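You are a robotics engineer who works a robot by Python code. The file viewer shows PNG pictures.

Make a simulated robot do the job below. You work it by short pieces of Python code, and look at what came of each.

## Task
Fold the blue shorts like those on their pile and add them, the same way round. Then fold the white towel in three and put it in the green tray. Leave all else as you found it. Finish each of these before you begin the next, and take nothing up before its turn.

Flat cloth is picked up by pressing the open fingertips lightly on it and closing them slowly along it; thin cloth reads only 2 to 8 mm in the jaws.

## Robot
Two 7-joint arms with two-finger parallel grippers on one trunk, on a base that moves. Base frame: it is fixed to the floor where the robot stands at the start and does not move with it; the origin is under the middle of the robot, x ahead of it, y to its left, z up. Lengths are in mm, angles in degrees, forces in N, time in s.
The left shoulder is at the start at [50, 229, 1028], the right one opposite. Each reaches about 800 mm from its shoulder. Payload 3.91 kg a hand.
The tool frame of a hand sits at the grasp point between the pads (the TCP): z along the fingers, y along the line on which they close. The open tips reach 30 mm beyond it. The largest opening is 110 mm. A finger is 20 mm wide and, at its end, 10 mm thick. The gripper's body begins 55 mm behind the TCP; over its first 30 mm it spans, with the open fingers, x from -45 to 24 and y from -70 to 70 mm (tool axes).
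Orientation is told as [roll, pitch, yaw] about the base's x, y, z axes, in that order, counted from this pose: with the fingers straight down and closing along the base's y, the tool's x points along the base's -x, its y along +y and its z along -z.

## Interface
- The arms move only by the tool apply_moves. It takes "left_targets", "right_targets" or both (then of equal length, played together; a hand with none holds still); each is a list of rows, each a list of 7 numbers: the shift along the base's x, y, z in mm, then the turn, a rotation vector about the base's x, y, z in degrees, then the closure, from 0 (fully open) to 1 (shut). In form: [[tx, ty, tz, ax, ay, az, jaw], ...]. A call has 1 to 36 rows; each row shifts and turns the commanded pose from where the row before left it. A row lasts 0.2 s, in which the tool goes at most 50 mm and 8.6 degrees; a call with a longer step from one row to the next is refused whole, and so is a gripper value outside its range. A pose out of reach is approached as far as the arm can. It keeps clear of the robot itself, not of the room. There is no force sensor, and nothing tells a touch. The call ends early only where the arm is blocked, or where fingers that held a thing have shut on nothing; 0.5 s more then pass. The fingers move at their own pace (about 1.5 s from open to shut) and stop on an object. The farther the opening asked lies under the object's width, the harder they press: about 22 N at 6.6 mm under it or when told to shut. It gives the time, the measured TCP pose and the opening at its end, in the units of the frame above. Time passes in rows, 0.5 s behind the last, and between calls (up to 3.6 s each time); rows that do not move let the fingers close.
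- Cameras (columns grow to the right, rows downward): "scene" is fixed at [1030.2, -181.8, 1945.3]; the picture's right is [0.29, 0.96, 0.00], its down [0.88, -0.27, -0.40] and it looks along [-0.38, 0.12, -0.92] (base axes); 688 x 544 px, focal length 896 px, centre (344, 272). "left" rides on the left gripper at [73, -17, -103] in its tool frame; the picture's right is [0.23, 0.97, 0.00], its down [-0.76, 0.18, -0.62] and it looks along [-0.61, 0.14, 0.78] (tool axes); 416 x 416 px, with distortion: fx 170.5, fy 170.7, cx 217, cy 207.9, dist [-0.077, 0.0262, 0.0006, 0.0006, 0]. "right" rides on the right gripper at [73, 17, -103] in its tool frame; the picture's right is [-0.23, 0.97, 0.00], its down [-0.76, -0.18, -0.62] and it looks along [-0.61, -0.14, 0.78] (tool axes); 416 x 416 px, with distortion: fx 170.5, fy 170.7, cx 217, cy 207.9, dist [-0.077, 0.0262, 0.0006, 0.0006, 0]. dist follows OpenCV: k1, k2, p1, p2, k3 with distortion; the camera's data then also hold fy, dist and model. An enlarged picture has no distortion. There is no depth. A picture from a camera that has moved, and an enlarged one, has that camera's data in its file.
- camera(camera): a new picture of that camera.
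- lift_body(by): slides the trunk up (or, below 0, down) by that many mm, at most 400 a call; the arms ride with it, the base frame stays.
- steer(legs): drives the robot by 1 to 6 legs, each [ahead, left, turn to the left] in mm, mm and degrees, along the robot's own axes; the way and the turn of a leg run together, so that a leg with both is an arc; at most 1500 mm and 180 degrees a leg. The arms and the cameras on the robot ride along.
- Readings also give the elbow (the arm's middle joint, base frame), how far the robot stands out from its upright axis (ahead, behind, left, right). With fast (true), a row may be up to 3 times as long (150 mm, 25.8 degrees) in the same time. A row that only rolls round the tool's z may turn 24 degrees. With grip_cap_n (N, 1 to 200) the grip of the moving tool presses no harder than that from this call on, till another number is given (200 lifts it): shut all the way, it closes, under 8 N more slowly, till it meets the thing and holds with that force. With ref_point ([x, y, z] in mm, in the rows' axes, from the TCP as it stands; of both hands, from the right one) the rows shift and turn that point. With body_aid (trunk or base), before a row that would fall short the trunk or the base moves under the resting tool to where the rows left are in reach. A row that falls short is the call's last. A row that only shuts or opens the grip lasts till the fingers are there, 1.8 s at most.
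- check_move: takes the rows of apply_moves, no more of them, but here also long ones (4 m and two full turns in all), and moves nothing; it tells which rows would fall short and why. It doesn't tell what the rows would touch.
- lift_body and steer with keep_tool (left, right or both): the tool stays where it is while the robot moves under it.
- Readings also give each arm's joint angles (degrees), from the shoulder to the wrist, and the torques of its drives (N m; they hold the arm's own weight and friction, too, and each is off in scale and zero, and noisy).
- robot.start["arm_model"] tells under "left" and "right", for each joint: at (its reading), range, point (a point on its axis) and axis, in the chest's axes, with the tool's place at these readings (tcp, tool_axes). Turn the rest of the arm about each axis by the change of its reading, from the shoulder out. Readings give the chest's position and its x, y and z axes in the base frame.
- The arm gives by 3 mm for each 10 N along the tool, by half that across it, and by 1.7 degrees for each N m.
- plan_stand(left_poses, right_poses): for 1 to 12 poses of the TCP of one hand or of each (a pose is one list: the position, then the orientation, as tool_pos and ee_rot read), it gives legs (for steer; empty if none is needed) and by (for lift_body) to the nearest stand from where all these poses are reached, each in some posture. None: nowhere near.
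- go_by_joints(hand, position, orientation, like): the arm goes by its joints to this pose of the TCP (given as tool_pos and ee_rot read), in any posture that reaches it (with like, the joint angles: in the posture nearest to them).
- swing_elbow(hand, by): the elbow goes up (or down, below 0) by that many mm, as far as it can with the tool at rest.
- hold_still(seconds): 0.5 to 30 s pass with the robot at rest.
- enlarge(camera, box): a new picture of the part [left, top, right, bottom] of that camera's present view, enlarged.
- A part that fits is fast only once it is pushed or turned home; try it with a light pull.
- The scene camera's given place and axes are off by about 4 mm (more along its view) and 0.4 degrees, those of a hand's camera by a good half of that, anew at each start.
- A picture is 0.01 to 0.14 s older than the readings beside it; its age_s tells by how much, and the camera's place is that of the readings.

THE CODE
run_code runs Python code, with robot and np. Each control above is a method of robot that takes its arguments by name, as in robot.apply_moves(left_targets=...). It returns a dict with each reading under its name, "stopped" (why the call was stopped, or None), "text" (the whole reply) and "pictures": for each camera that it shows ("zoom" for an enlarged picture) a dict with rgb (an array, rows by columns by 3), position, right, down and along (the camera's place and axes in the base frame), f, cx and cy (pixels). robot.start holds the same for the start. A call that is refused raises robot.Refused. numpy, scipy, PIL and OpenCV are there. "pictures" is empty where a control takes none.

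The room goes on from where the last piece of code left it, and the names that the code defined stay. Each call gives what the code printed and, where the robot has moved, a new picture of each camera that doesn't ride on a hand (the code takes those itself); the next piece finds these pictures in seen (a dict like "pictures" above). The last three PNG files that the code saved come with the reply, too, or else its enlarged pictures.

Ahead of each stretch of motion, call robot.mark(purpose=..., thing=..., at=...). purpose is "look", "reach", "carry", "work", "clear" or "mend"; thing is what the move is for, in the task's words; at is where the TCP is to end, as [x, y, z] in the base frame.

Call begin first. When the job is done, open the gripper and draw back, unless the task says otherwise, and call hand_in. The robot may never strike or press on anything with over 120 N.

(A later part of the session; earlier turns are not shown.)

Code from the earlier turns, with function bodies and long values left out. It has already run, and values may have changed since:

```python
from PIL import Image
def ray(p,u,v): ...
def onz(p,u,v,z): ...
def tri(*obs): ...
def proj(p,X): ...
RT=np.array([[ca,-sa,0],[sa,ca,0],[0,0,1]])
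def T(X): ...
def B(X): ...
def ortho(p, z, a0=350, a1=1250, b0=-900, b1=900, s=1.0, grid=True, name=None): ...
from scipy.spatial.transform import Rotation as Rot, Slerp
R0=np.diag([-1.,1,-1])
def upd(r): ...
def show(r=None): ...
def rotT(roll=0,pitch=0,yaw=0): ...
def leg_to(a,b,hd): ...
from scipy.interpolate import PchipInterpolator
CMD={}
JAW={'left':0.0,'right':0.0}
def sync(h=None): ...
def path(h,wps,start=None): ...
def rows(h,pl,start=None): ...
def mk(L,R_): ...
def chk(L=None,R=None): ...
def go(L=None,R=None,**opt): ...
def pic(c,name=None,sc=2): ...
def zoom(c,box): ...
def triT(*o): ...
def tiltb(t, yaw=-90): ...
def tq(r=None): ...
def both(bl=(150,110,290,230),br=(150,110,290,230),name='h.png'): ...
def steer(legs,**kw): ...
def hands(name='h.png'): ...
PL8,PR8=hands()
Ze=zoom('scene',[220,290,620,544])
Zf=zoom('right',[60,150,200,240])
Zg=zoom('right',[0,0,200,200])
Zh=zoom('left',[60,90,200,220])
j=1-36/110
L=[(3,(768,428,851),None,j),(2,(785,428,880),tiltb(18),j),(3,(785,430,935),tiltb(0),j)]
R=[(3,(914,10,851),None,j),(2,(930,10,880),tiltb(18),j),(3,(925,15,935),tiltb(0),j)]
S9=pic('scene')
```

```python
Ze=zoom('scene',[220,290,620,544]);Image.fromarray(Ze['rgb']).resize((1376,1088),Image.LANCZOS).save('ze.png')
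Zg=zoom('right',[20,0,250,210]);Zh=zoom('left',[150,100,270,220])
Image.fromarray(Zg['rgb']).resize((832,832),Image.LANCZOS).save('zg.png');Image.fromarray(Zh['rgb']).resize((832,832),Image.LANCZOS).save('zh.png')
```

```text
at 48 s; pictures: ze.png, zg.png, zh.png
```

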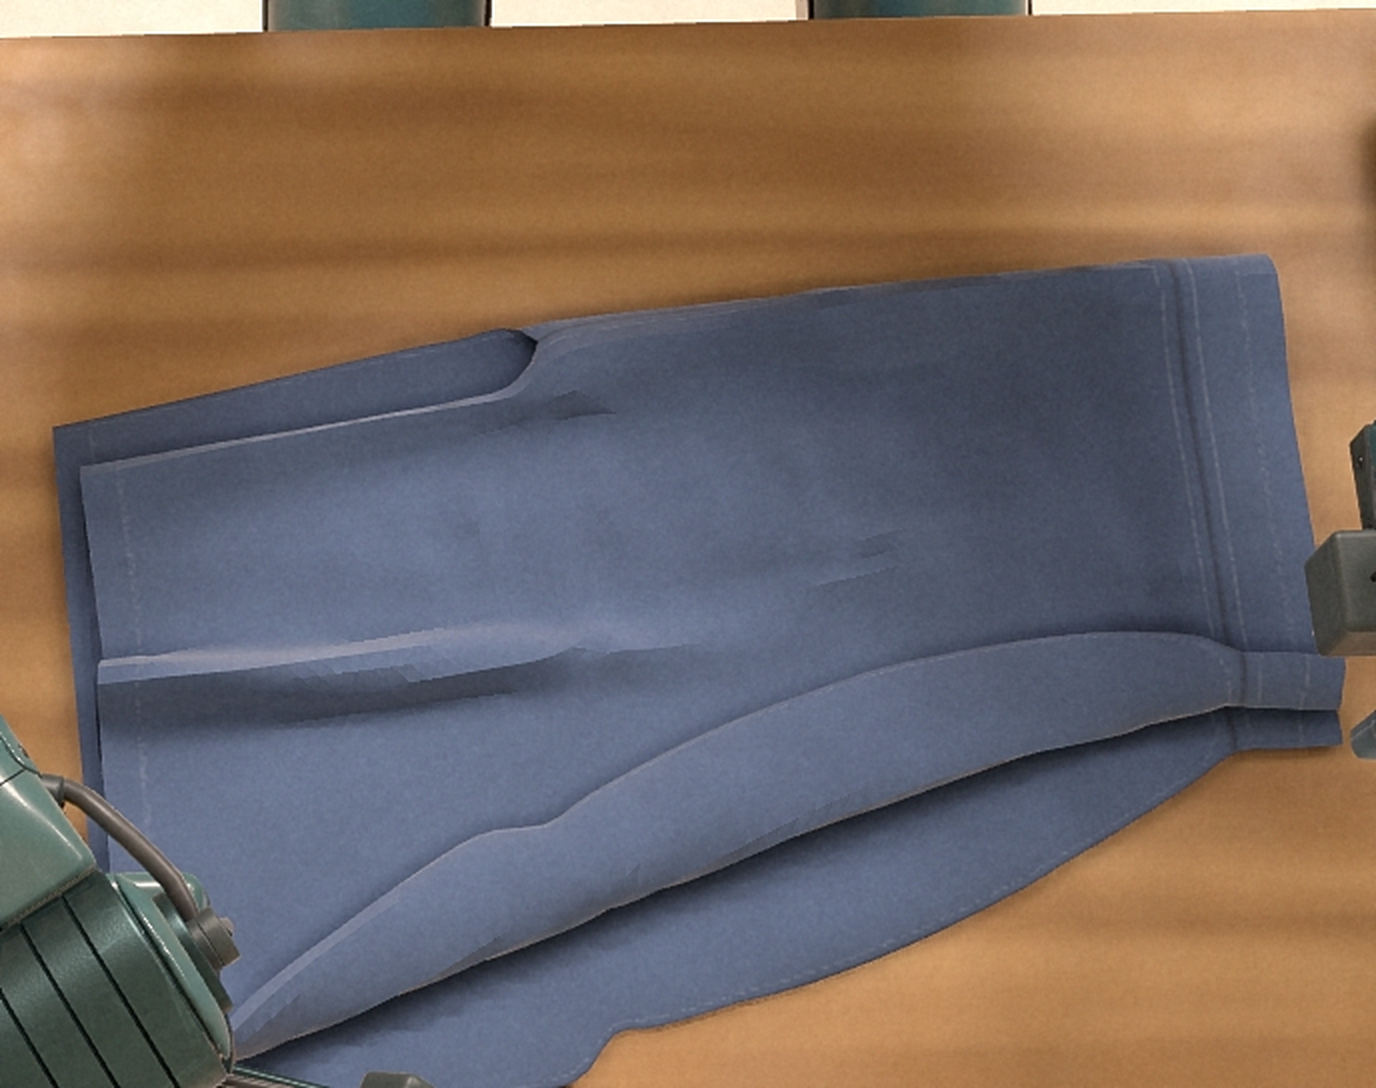

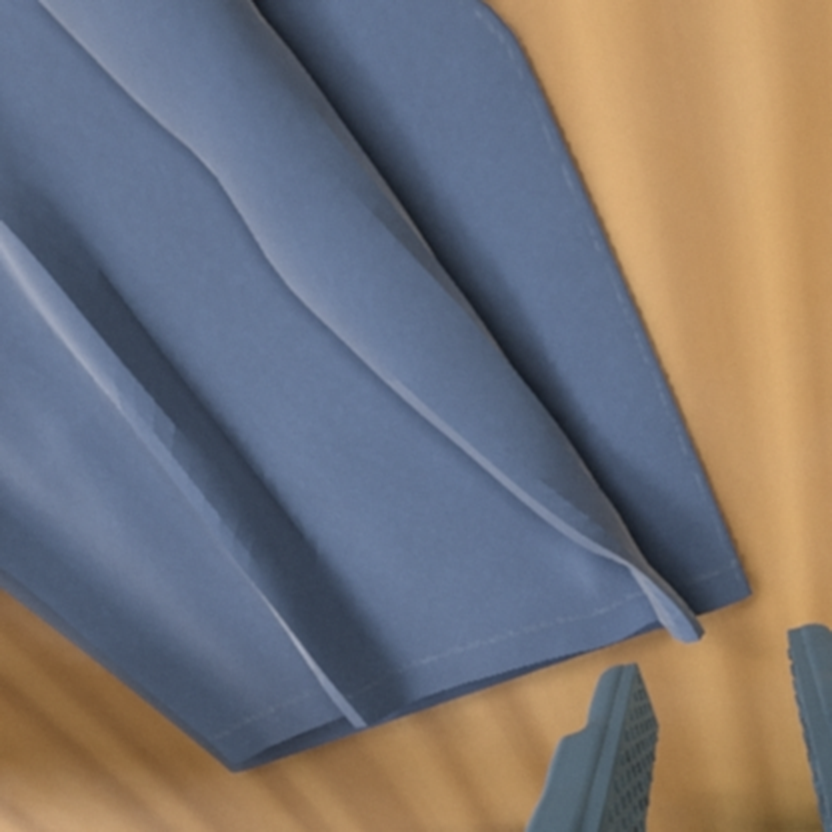

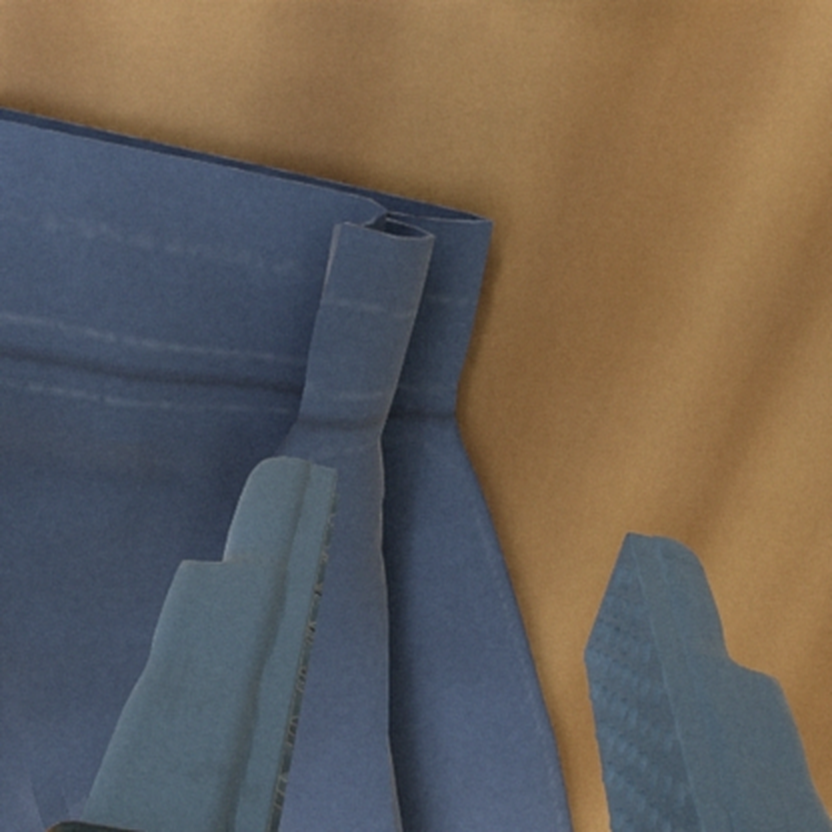

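```python
for n,o in dict(step1=((Ze,547/2,824/2),(Zg,217/2,178/2)),step2=((Ze,487/2,834/2),(Zg,275/2,268/2)),
  lowstep=((Ze,575/2,1085/2),(Zg,515/2,35/2)),ridge=((Ze,100/2,672/2),(Zg,360/2,726/2)),inner=((Ze,81/2,466/2),(Zg,236/2,770/2)),
  wfree=((Ze,1343/2,657/2),(Zh,338/2,224/2)),wfold=((Ze,1340/2,709/2),(Zh,434/2,236/2)),wlow=((Ze,1341/2,744/2),(Zh,493/2,221/2)),wlow2=((Ze,1238/2,752/2),(Zh,456/2,418/2)),wfree2=((Ze,1243/2,652/2),(Zh,299/2,420/2))).items():
    print(n,triT(*o))
for u,v in [(1150,631),(1050,637),(950,654),(850,680),(750,720),(650,768),(547,824),(487,834),(400,888),(300,968)]:
    print('free',T(onz(Ze,u/2,v/2,808)).round(),end=' ')
print()
for u,v in [(1200,711),(1050,752),(900,803),(750,857),(600,912),(450,972),(300,1035)]:
    print('fold',T(onz(Ze,u/2,v/2,812)).round(),end=' ')
```

```text
step1 (array([814.5, 153.4, 801.8]), [1.7, 1.7])
step2 (array([819.1, 131.7, 805.9]), [0.8, 0.8])
lowstep (array([905.2, 162.1, 782.7]), [1.1, 1.1])
ridge (array([760.5, -10.3, 823. ]), [1.0, 1.0])
inner (array([678.3, -21.8, 813.5]), [2.8, 2.8])
wfree (array([761.6, 448.4, 828.8]), [4.3, 4.3])
wfold (array([778.4, 447.6, 816.8]), [4.4, 4.4])
wlow (array([788.8, 449.8, 804.1]), [4.3, 4.3])
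wlow2 (array([791. , 410.7, 806. ]), [4.5, 4.5])
wfree2 (array([759.5, 412. , 829.2]), [3.7, 3.7])
free [749. 385. 808.] free [751. 347. 808.] free [756. 308. 808.] free [765. 270. 808.] free [780. 232. 808.] free [797. 193. 808.] free [817. 155. 808.] free [820. 132. 808.] free [839. 100. 808.] free [866.  64. 808.] 
fold [781. 399. 812.] fold [795. 341. 812.] fold [813. 284. 812.] fold [831. 228. 812.] fold [850. 172. 812.] fold [870. 118. 812.] fold [890.  64. 812.]
at 48 s; pictures: none, as the robot has not moved
```

```python
def brushpose(tip,ndeg,tilt,w):
    Rm=Rot.from_matrix(RT)*Rot.from_euler('z',ndeg,degrees=True)*Rot.from_euler('y',tilt,degrees=True)*Rot.from_euler('z',-90,degrees=True)
    M=RT.T@Rm.as_matrix()@R0
    return np.array(tip,float)-30*M[:,2]+w/2*M[:,1],Rm
w=90;j=1-w/110
def stroke(p0,ndeg,z,ln):
    n=np.array([np.cos(np.radians(ndeg)),np.sin(np.radians(ndeg)),0]);p0=np.array([*p0,z],float)
    up=np.array([0,0,1.])
    f=lambda p:brushpose(p,ndeg,-10,w)
    return [(5,*f(p0-8*n+45*up),j),(2,*f(p0),j)],[(4,*f(p0+0.6*ln*n),j),(3,*f(p0+ln*n+3*up),j),(3,*f(p0+(ln+10)*n+70*up),j)]
La,Lb=stroke((738,320),15,804.5,122)
Ra,Rb=stroke((803,134),19,803,122)
print(La[-1][1],Ra[-1][1])
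chk(La+Lb,Ra+Rb)
robot.mark(purpose='mend',thing='blue shorts',at=B(Ra[-1][1]).tolist())
go(La,Ra);tq()
a,b=both((110,90,310,240),(110,90,310,240))
```

```text
[775.77436813 330.12161144 841.85840059] [839.97630375 146.73196242 840.35840059]
left_targets 17 max step 34.4 3.6
right_targets 17 max step 51.8 4.3
every row is in reach
Traceback (most recent call last):
  File "code28", line 17, in <module>
    go(La,Ra);tq()
    ~~^^^^^^^
  File "code6", line 44, in go
    r=upd(robot.apply_moves(**kw,**opt))
          ~~~~~~~~~~~~~~~~~^^^^^^^^^^^^
Refused: row 1 steps farther than a row can; nothing moved
at 48 s; pictures: scene
```

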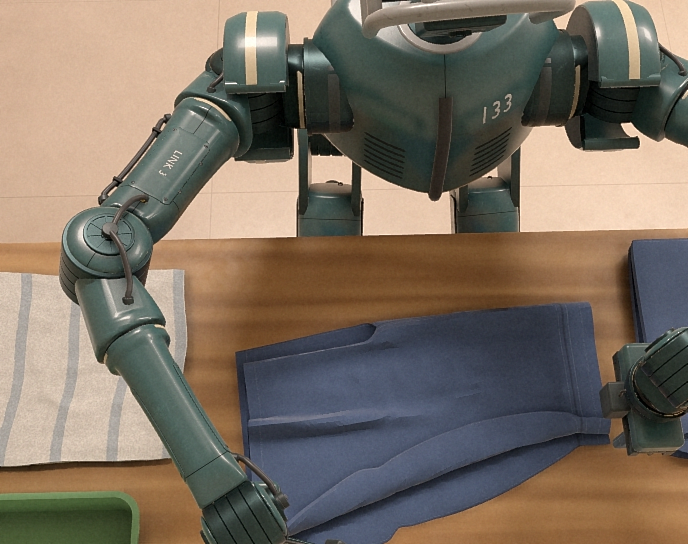

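```python
La[0]=(6,)+La[0][1:];Ra[0]=(6,)+Ra[0][1:]
go(La,Ra);tq()
a,b=both((110,90,310,240),(110,90,310,240))
```

```text
t 50.5 stopped: None
left T [774.3 328.9 842.5] rpyT [  9.6  -0.2 -75.1] w 89.9 q [99.2, 31.5, -100.3, 110.2, 85.9, -82.4, 2.8] elb [ 656.  606. 1068.]
right T [839.8 147.  840.6] rpyT [  9.9   0.1 -71. ] w 90.3 q [106.7, 26.9, -112.0, 96.2, -83.9, 67.9, -41.0] elb [ 671. -121. 1102.]
base T [342.9 225.3] hd 1.0 chest [ 340.  227. 1028.] out [560.0, 300.0, 440.0, 420.0]
left tq [12.53, 0.72, 4.13, -2.1, -0.23, 0.12, 0.0] cmd [775.8 330.1 841.9]
right tq [13.82, 0.56, 5.98, 0.01, -0.05, -0.03, -0.09] cmd [840.  146.7 840.4]
at 51 s; pictures: scene, h.png
```

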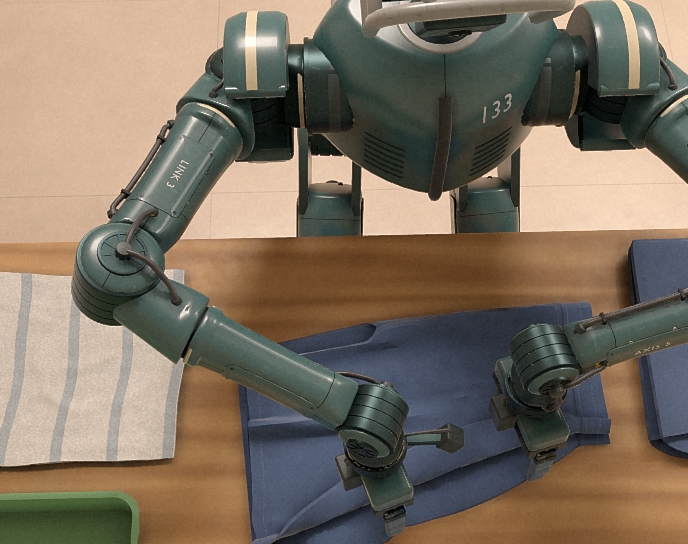

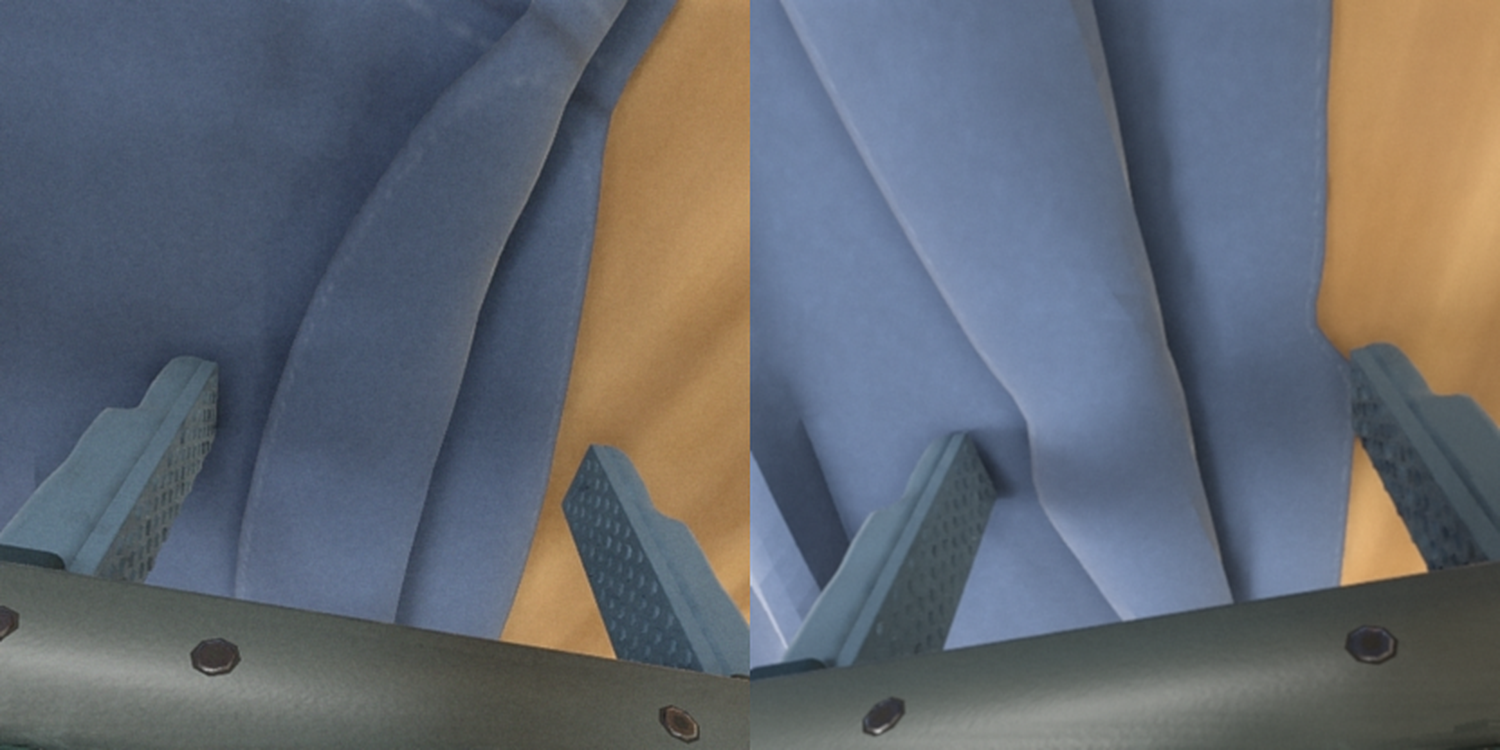

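```python
robot.mark(purpose='mend',thing='blue shorts',at=B(Rb[1][1]).tolist())
go([(5,)+Lb[0][1:]],[(5,)+Rb[0][1:]]);tq()
a,b=both((110,90,310,240),(110,90,310,240))
```

```text
t 52.0 stopped: None
left T [845.  348.4 842.4] rpyT [  9.8   0.1 -75.1] w 90.3 q [97.8, 29.5, -100.4, 94.6, 86.7, -81.3, -10.7] elb [ 662.  597. 1064.]
right T [909.4 170.4 841. ] rpyT [  9.8   0.  -70.9] w 90.6 q [101.8, 16.9, -109.4, 74.1, -80.5, 70.3, -52.8] elb [ 693.  -69. 1084.]
base T [343.  225.2] hd 1.0 chest [ 340.  226. 1029.] out [630.0, 300.0, 430.0, 370.0]
left tq [14.36, 0.5, 4.02, -1.89, -0.49, 0.22, 0.08] cmd [846.5 349.1 841.9]
right tq [16.57, 1.36, 6.16, 0.0, -0.11, -0.13, -0.09] cmd [909.2 170.6 840.4]
at 52 s; pictures: scene, h.png
```

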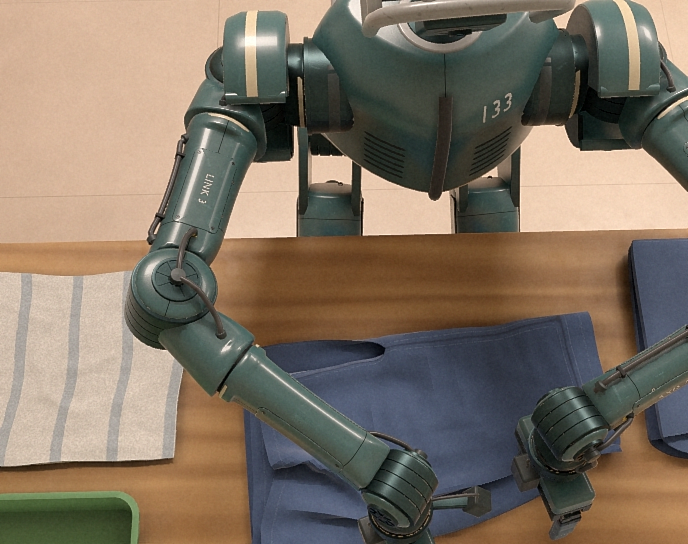

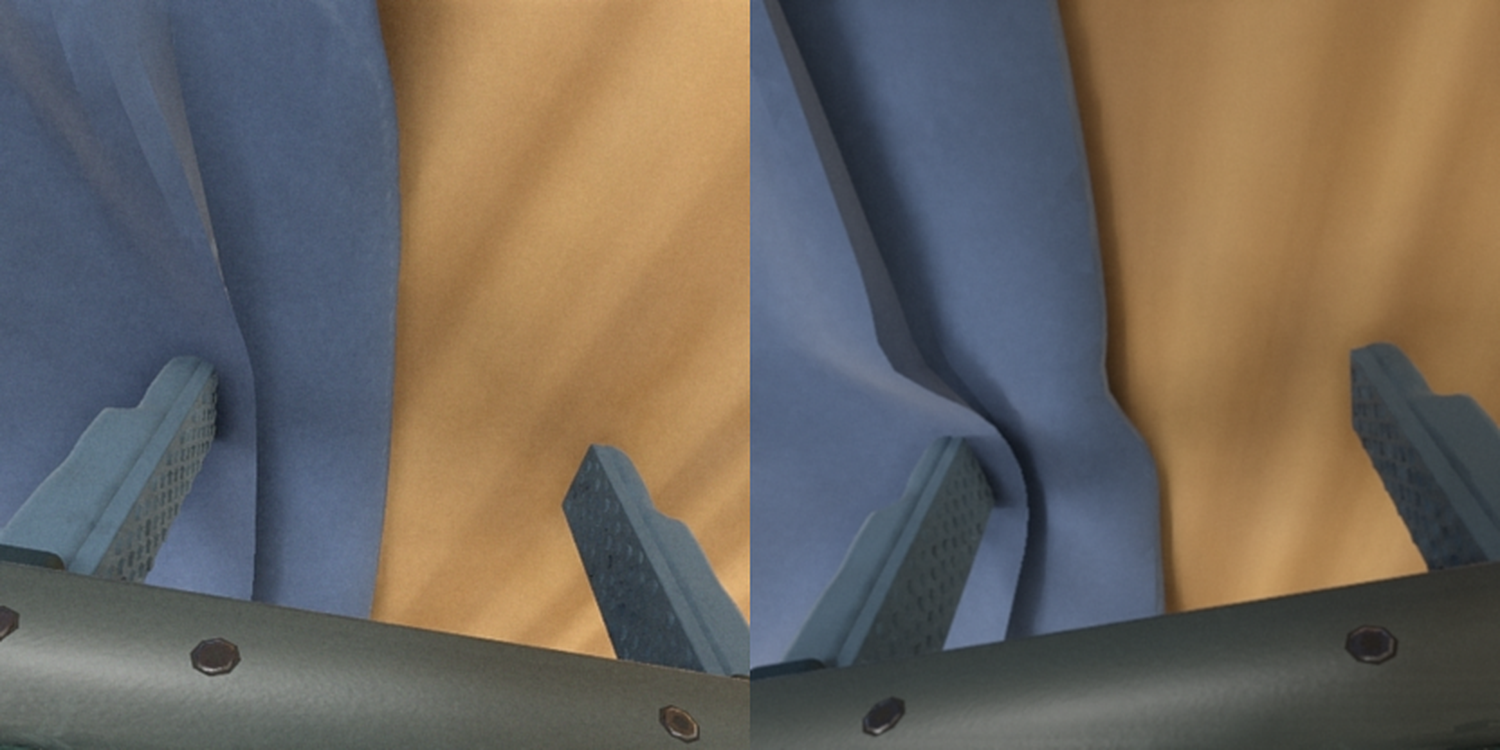

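```python
PLa,PRa=hands()
Ze=zoom('scene',[220,290,640,544]);Image.fromarray(Ze['rgb']).resize((1376,1088),Image.LANCZOS).save('ze.png')
a,b=both((120,0,330,200),(60,0,280,200),name='h2.png')
```

```text
at 52 s; pictures: h.png, ze.png, h2.png
```

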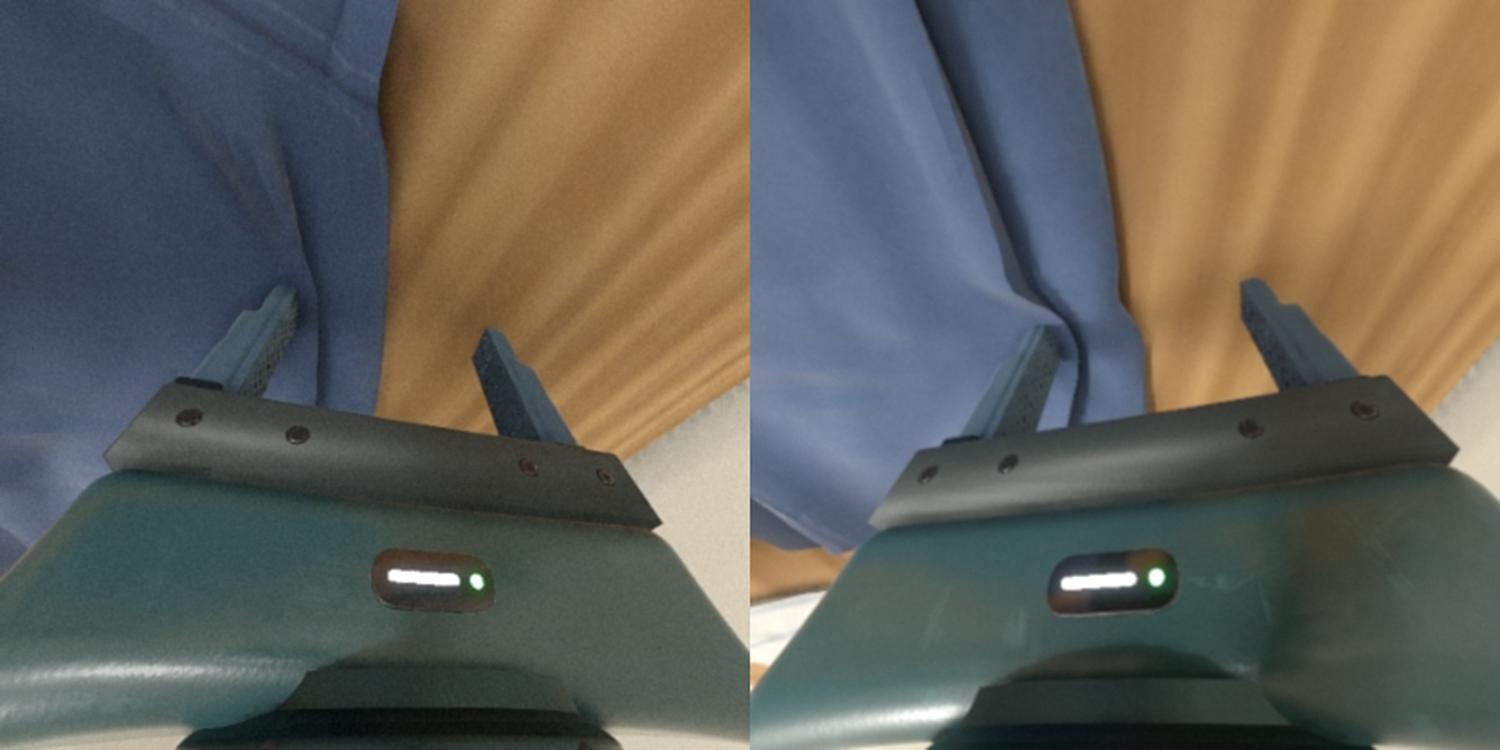

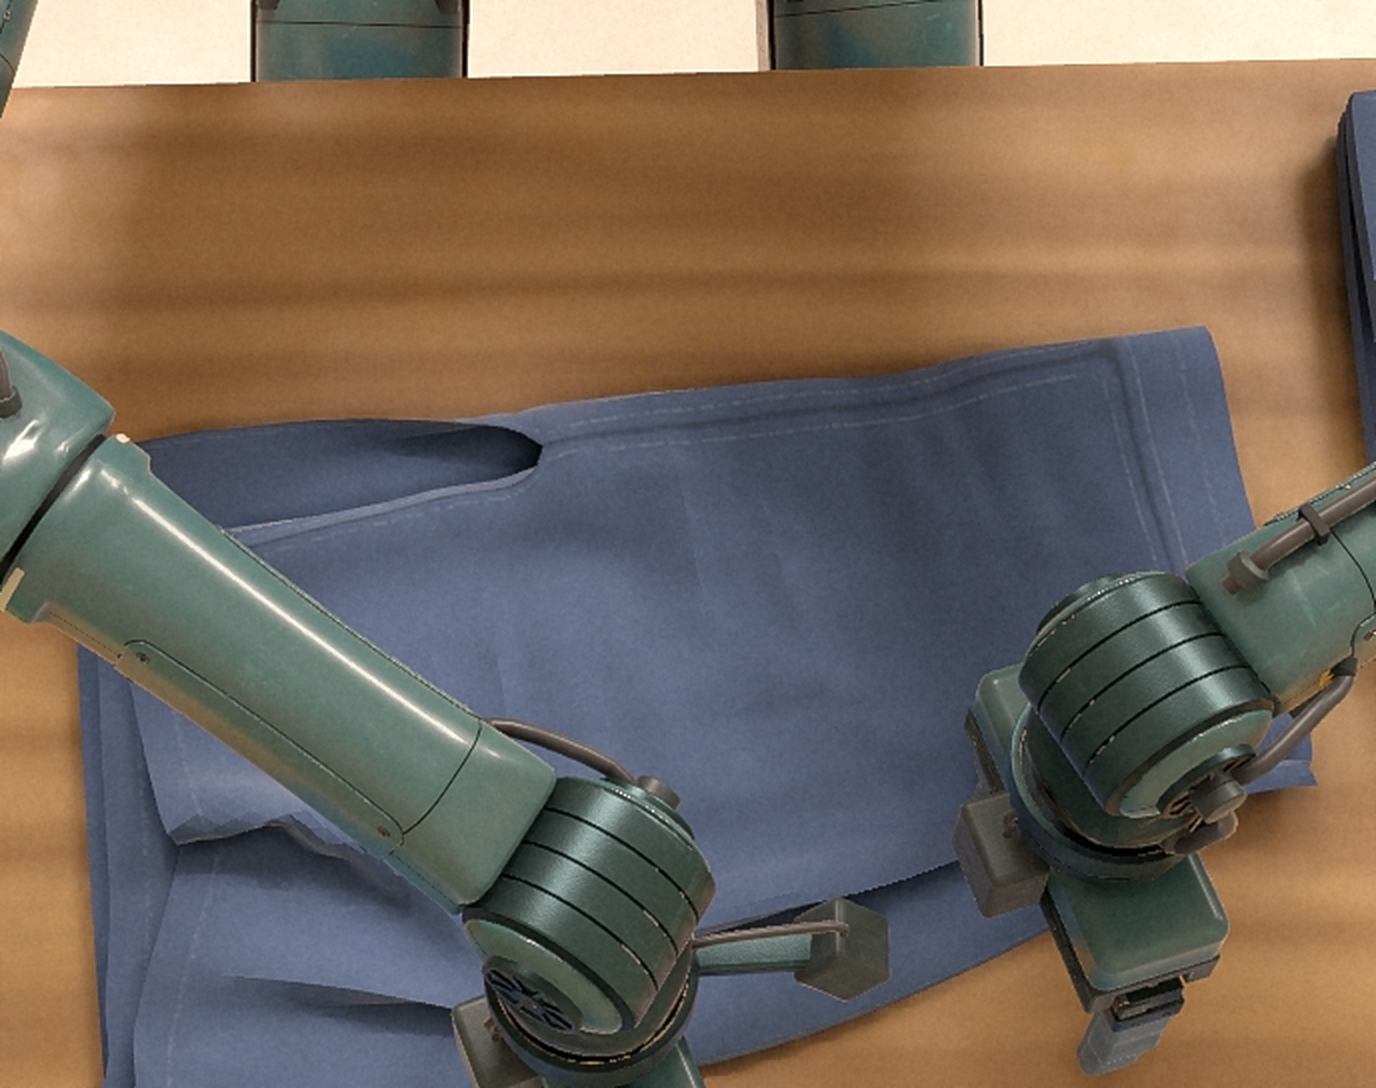

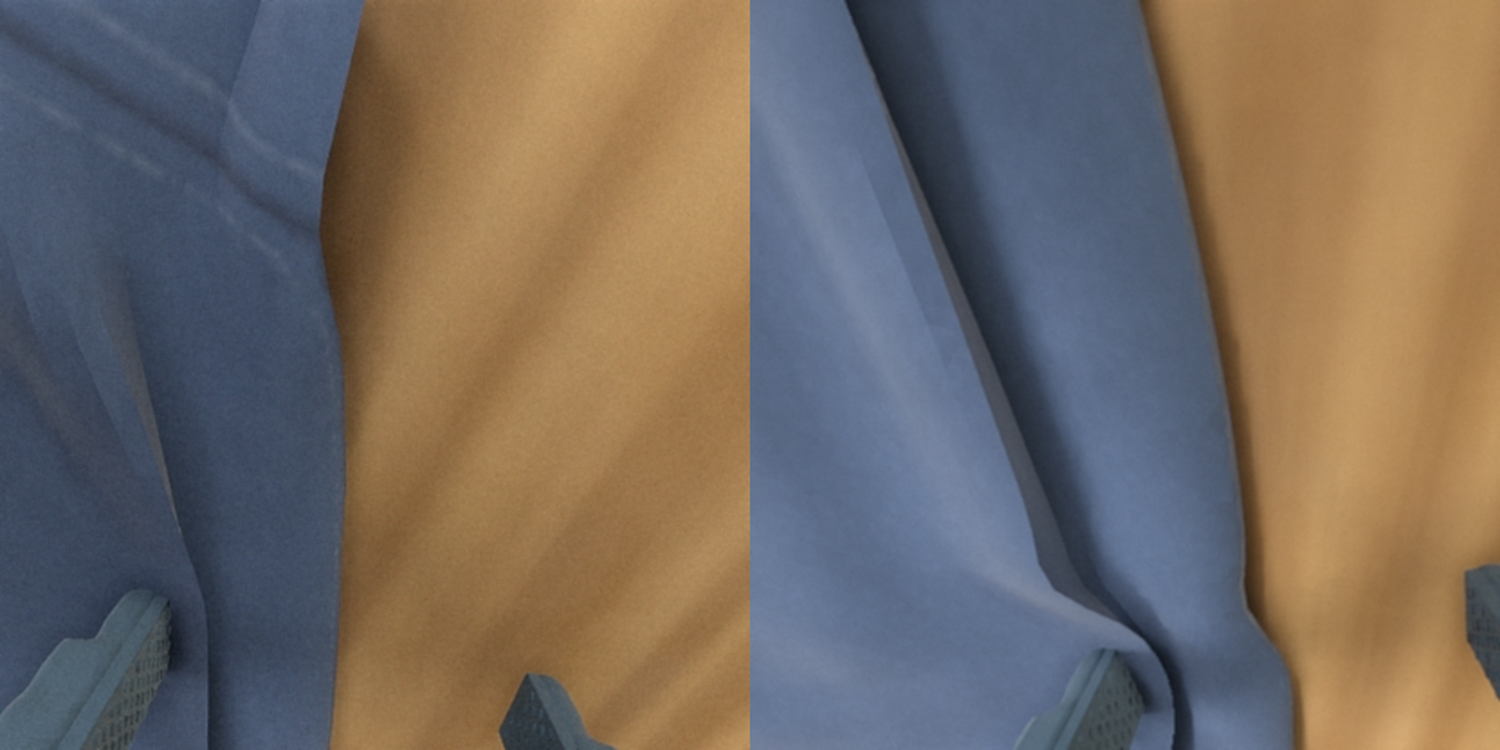

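```python
nL=np.array([np.cos(np.radians(15)),np.sin(np.radians(15)),0]);nR=np.array([np.cos(np.radians(19)),np.sin(np.radians(19)),0])
pl,pr=CMD['left'][0],CMD['right'][0]
robot.mark(purpose='mend',thing='blue shorts',at=B(pr-22*nR).tolist())
go([(3,pl-22*nL,None,None)],[(3,pr-22*nR,None,None)])
PLa,PRa=hands()
Ze=zoom('scene',[220,290,640,544]);Image.fromarray(Ze['rgb']).resize((1376,1088),Image.LANCZOS).save('ze.png')
```

```text
t 53.1 stopped: None
left T [824.9 342.4 842.6] rpyT [ 10.    0.1 -75. ] w 89.9 q [98.1, 30.4, -100.2, 99.6, 85.9, -81.7, -6.5] elb [ 659.  601. 1065.]
right T [888.8 163.  841.1] rpyT [ 10.    0.1 -71. ] w 90.3 q [103.2, 20.4, -110.0, 81.5, -81.9, 69.4, -48.8] elb [ 687.  -87. 1090.]
base T [343.  225.2] hd 1.0 chest [ 341.  226. 1029.] out [610.0, 300.0, 430.0, 390.0]
at 53 s; pictures: scene, h.png, ze.png
```

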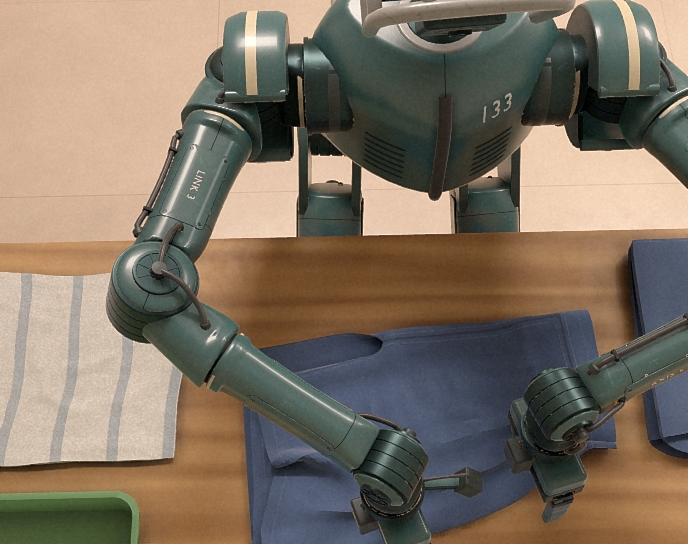

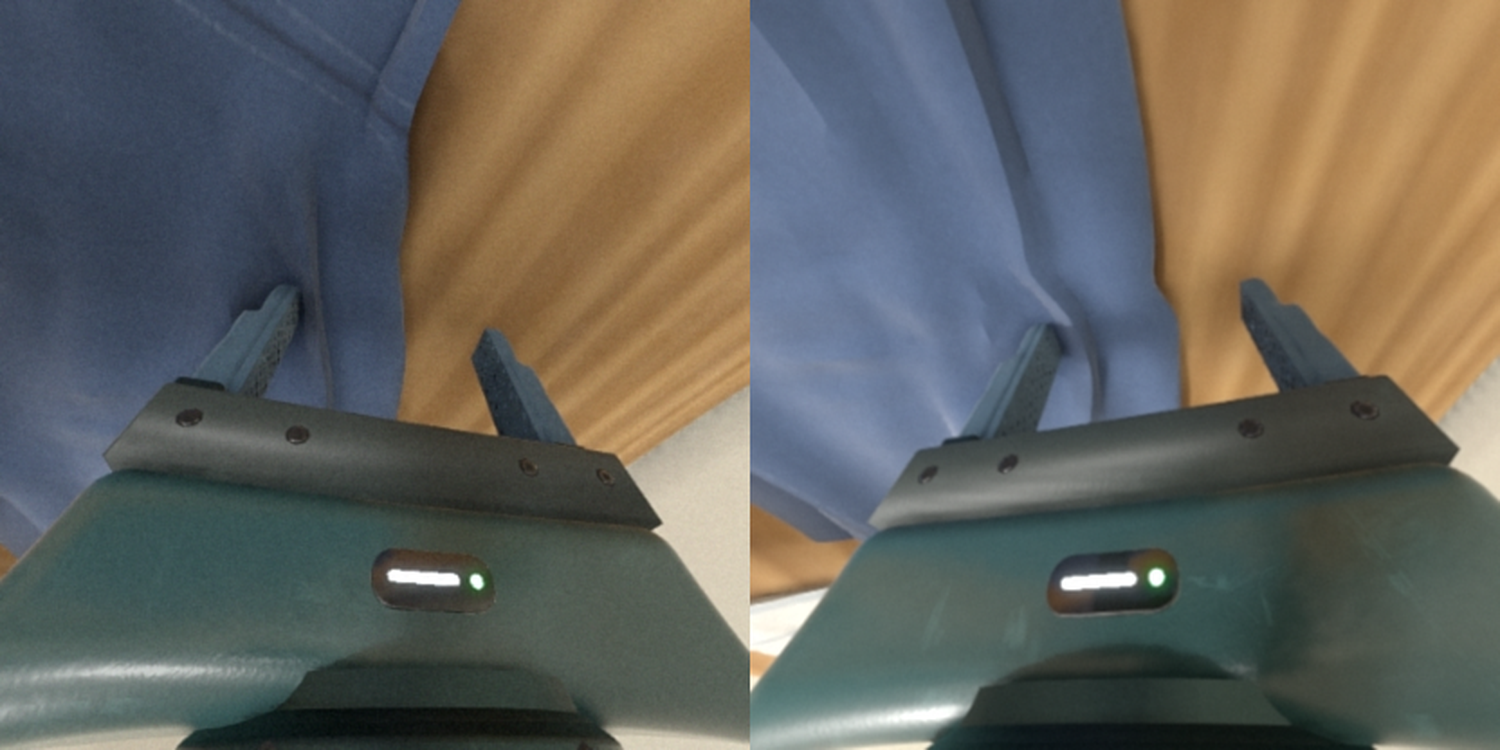

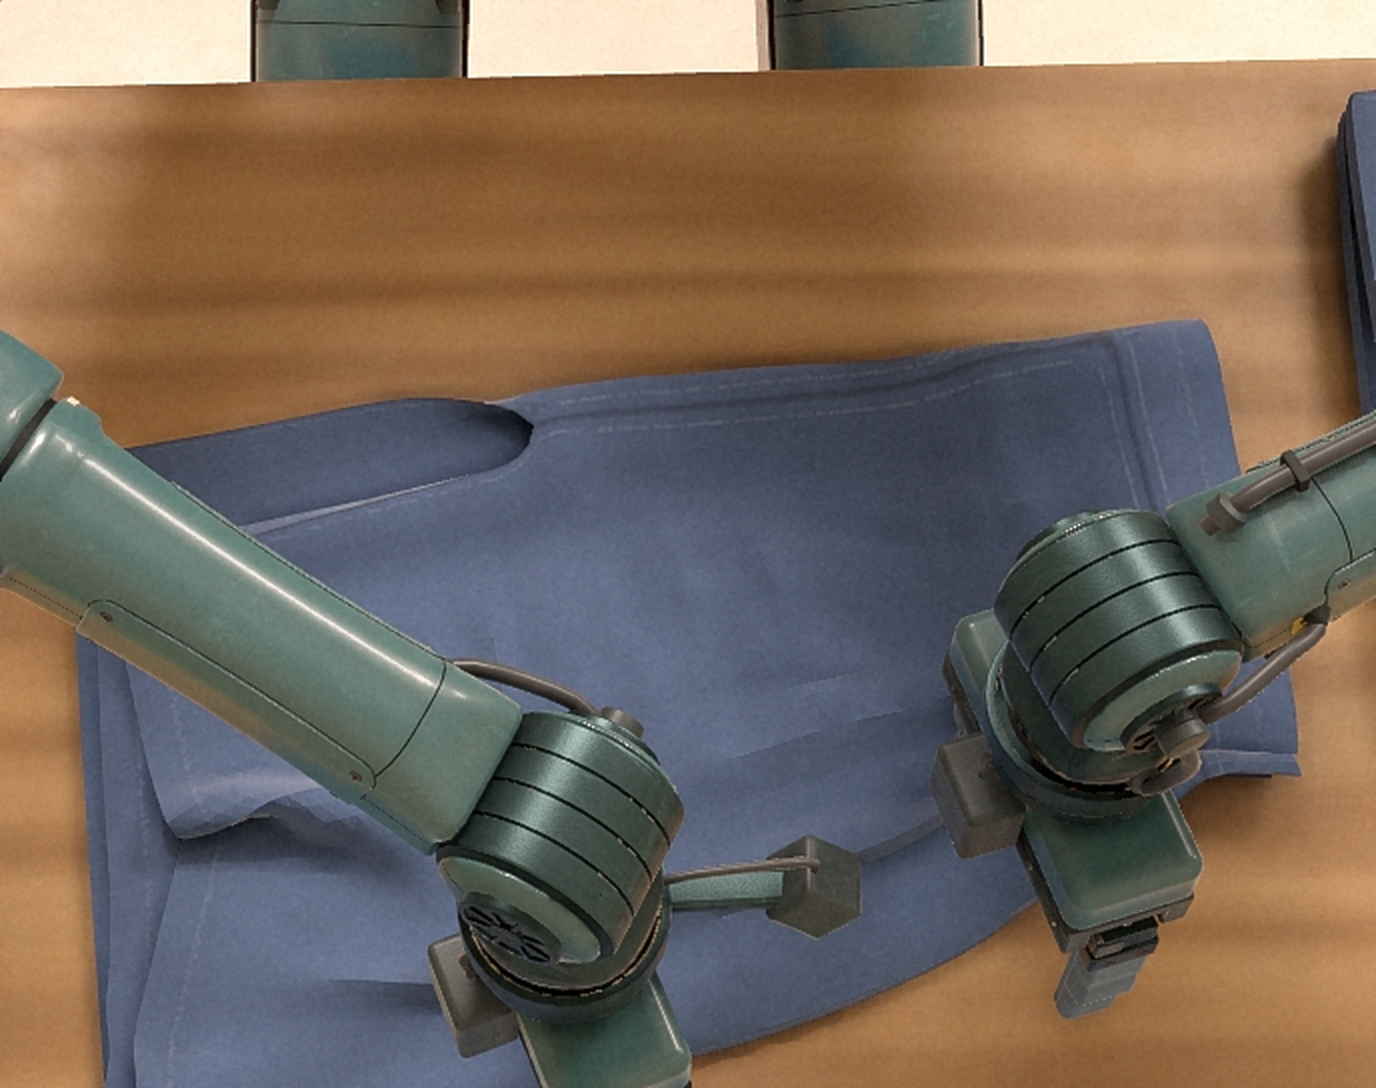

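```python
pl,pr=CMD['left'][0],CMD['right'][0]
robot.mark(purpose='clear',thing='blue shorts',at=B([700,120,950]).tolist())
L=[(2,pl+[0,0,40],None,None),(6,(660,370,930),(0,0,-85),None)]
R=[(2,pr+[0,0,40],None,None),(6,(700,120,950),(0,0,-85),None)]
chk(L,R);go(L,R)
PLa,PRa=hands()
Ze=zoom('scene',[220,290,640,544]);ortho(Ze,803,550,950,-100,550,0.5,name='o1.png')
ortho(PRa,803,550,1050,-100,300,0.5,name='o2.png');
```

```text
left_targets 8 max step 46.3 2.4
right_targets 8 max step 53.9 2.9
every row is in reach
Traceback (most recent call last):
  File "code33", line 6, in <module>
    chk(L,R);go(L,R)
             ~~^^^^^
  File "code6", line 44, in go
    r=upd(robot.apply_moves(**kw,**opt))
          ~~~~~~~~~~~~~~~~~^^^^^^^^^^^^
Refused: row 8 steps farther than a row can; nothing moved
at 53 s; pictures: scene
```

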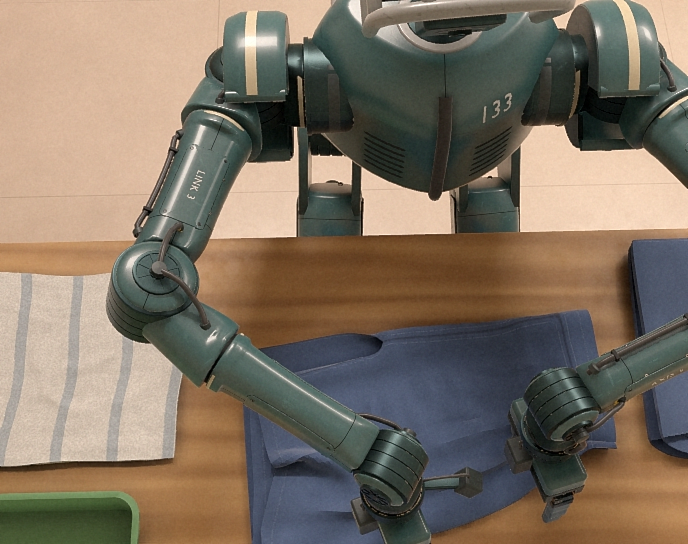

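```python
from scipy.interpolate import CubicHermiteSpline
def path(h,wps,start=None,k=1.0):
    p0,r0=start or CMD[h]
    ts=[0];ps=[p0];rs=[r0];js=[JAW[h]]
    for n,p,rpy,j in wps:
        ts.append(ts[-1]+n);ps.append(np.array(p,float) if p is not None else ps[-1])
        rs.append(rs[-1] if rpy is None else (rpy if isinstance(rpy,Rot) else rotT(*rpy)));js.append(js[-1] if j is None else j)
    N=int(np.ceil(ts[-1]*k-1e-9));tt=np.minimum(np.arange(1,N+1)*ts[-1]/N,ts[-1]);ps=np.array(ps)
    d=PchipInterpolator(ts,ps).derivative()(ts)
    d[0]=0.6*(ps[1]-ps[0])/ts[1];d[-1]=0.5*(ps[-1]-ps[-2])/(ts[-1]-ts[-2])
    pp=CubicHermiteSpline(ts,ps,d)(tt)
    rr=Slerp(ts,Rot.concatenate(rs))(tt);jj=np.interp(tt,ts,js)
    return [(pp[i],rr[i],float(jj[i])) for i in range(N)]
def mk(L,R_):
    for k in np.arange(1,3,0.05):
        kw={};pl={}
        for h,w in (('left',L),('right',R_)):
            if w is not None: pl[h]=path(h,w,k=k)
        n=max(len(v) for v in pl.values());ok=True
        for h in pl:
            pl[h]=pl[h]+[pl[h][-1]]*(n-len(pl[h]))
            kw[h+'_targets']=rows(h,pl[h]);v=np.array(kw[h+'_targets'])
            ok&=np.linalg.norm(v[:,:3],axis=1).max()<49.5 and np.linalg.norm(v[:,3:6],axis=1).max()<8.5
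        if ok: return kw,pl
go(L,R)
PLa,PRa=hands()
Ze=zoom('scene',[220,290,640,544]);ortho(Ze,803,550,950,-100,550,0.5,name='o1.png')
ortho(PRa,803,550,1050,-100,300,0.5,name='o2.png');
```

```text
t 55.2 stopped: None
left T [659.4 370.1 930.5] rpyT [ -0.1   0.  -85. ] w 90.3 q [109.0, 44.9, -90.5, 128.6, 108.7, -91.7, -2.1] elb [ 604.  664. 1105.]
right T [700.3 120.4 950.8] rpyT [  0.2  -0.1 -85. ] w 90.3 q [123.6, 36.6, -105.3, 118.4, -64.0, 82.9, -17.6] elb [ 617. -167. 1169.]
base T [343.  225.2] hd 1.0 chest [ 341.  226. 1029.] out [420.0, 300.0, 490.0, 460.0]
at 55 s; pictures: scene, h.png, o1.png, o2.png
```

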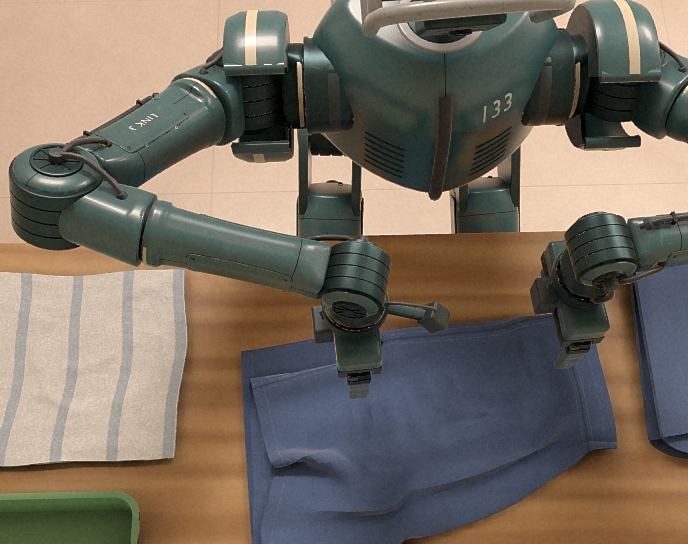

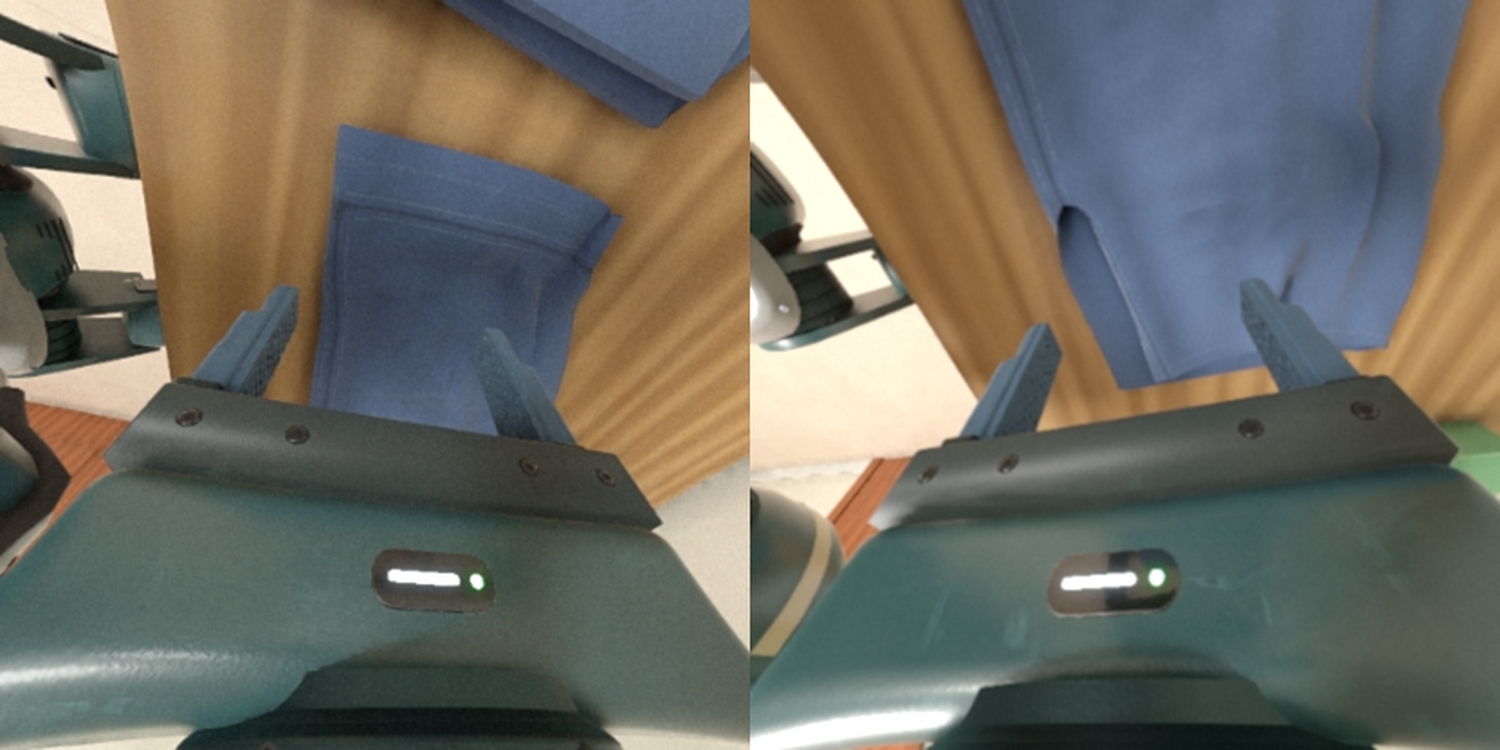

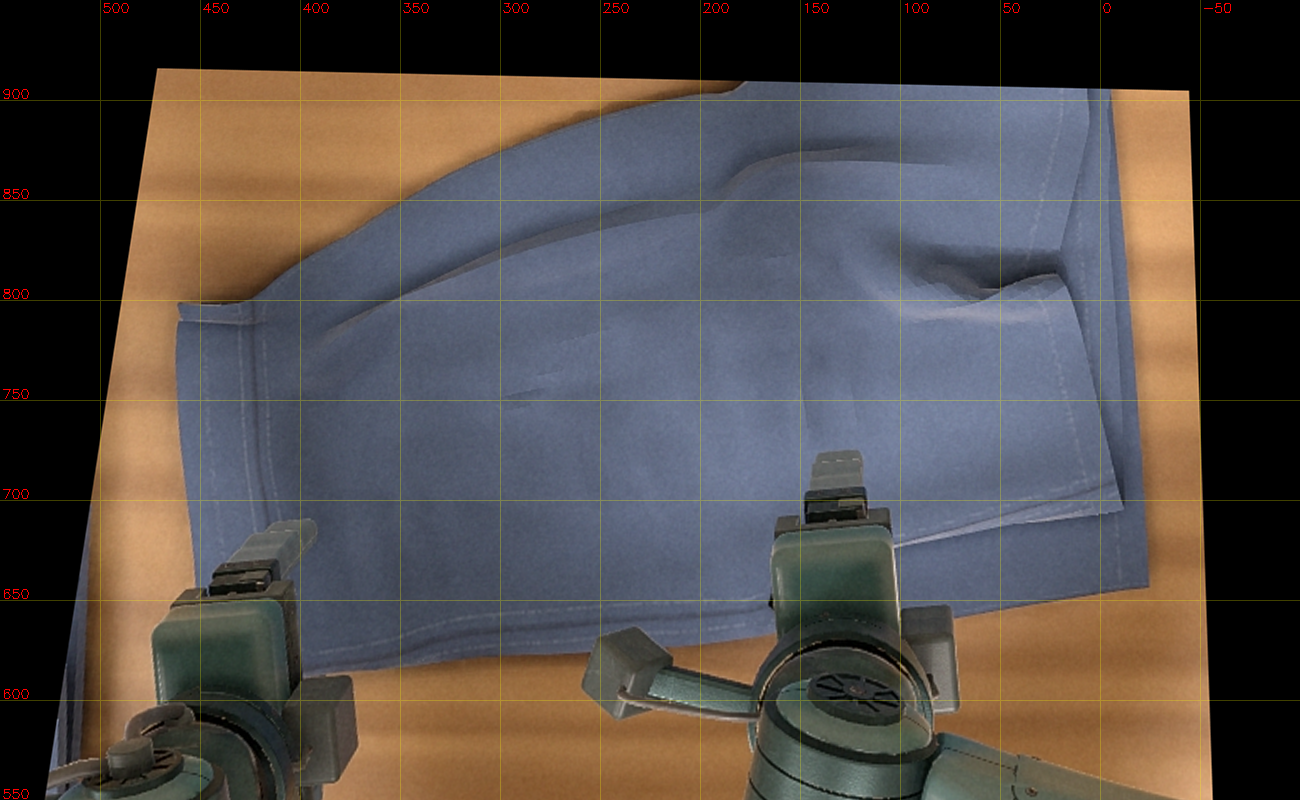

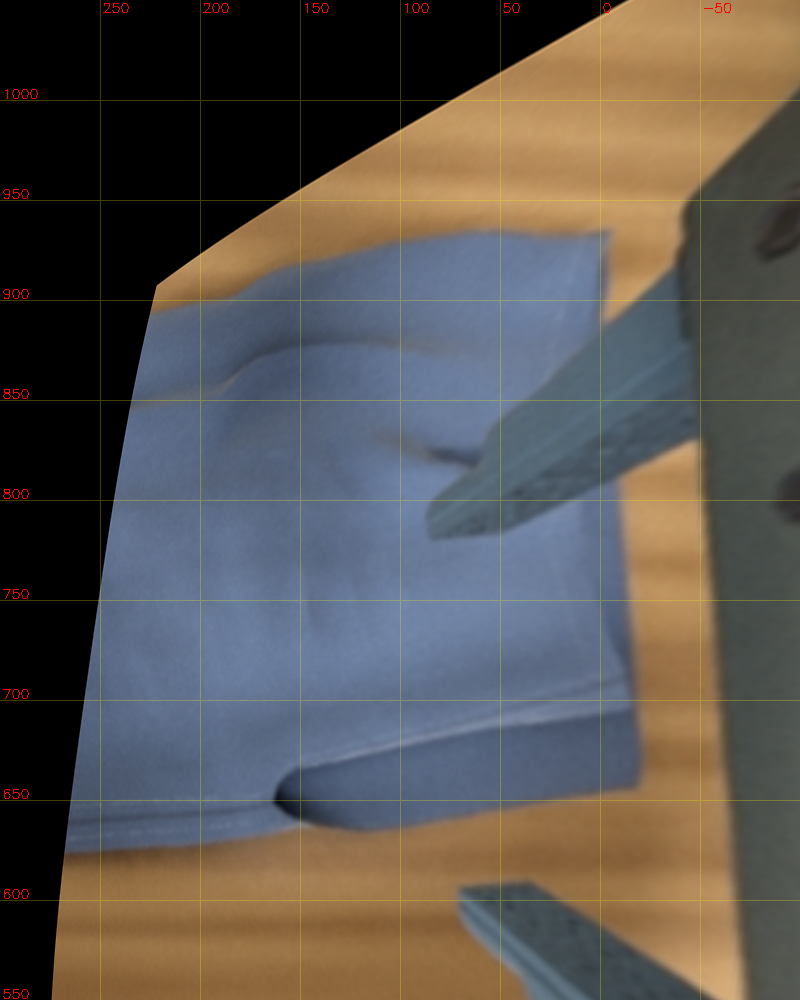

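```python
def bp(a,b,z,n=8): return brushpose((a,b,z),n,-10,90)
L=[(5,*bp(672,245,845),None),(2,*bp(668,244,804.5),None),(4,*bp(649,241,804.5),None),(3,*bp(640,250,870),None)]
R=[(5,*bp(726,26,845),None),(2,*bp(724,25,803),None),(4,*bp(688,17,803),None),(3,*bp(680,20,875),None)]
chk(L,R)
robot.mark(purpose='mend',thing='blue shorts',at=B(R[2][1]).tolist())
go(L,R)
PLa,PRa=hands()
Ze=zoom('scene',[220,290,640,544]);ortho(Ze,803,550,950,-100,550,0.5,name='o1.png');
```

```text
left_targets 14 max step 35.8 2.1
right_targets 14 max step 32.3 2.1
every row is in reach
t 58.6 stopped: None
left T [678.  254.6 907.8] rpyT [  9.9   0.1 -82. ] w 90.3 q [108.6, 20.0, -93.6, 120.4, 97.1, -86.7, 16.8] elb [ 668.  548. 1122.]
right T [718.8  26.2 912.7] rpyT [ 10.1  -0.2 -82. ] w 90.3 q [123.0, 57.0, -111.7, 128.5, -81.3, 79.8, -28.5] elb [ 557. -249. 1122.]
base T [343.  225.2] hd 1.0 chest [ 340.  227. 1028.] out [440.0, 300.0, 370.0, 540.0]
at 59 s; pictures: scene, h.png, o1.png
```

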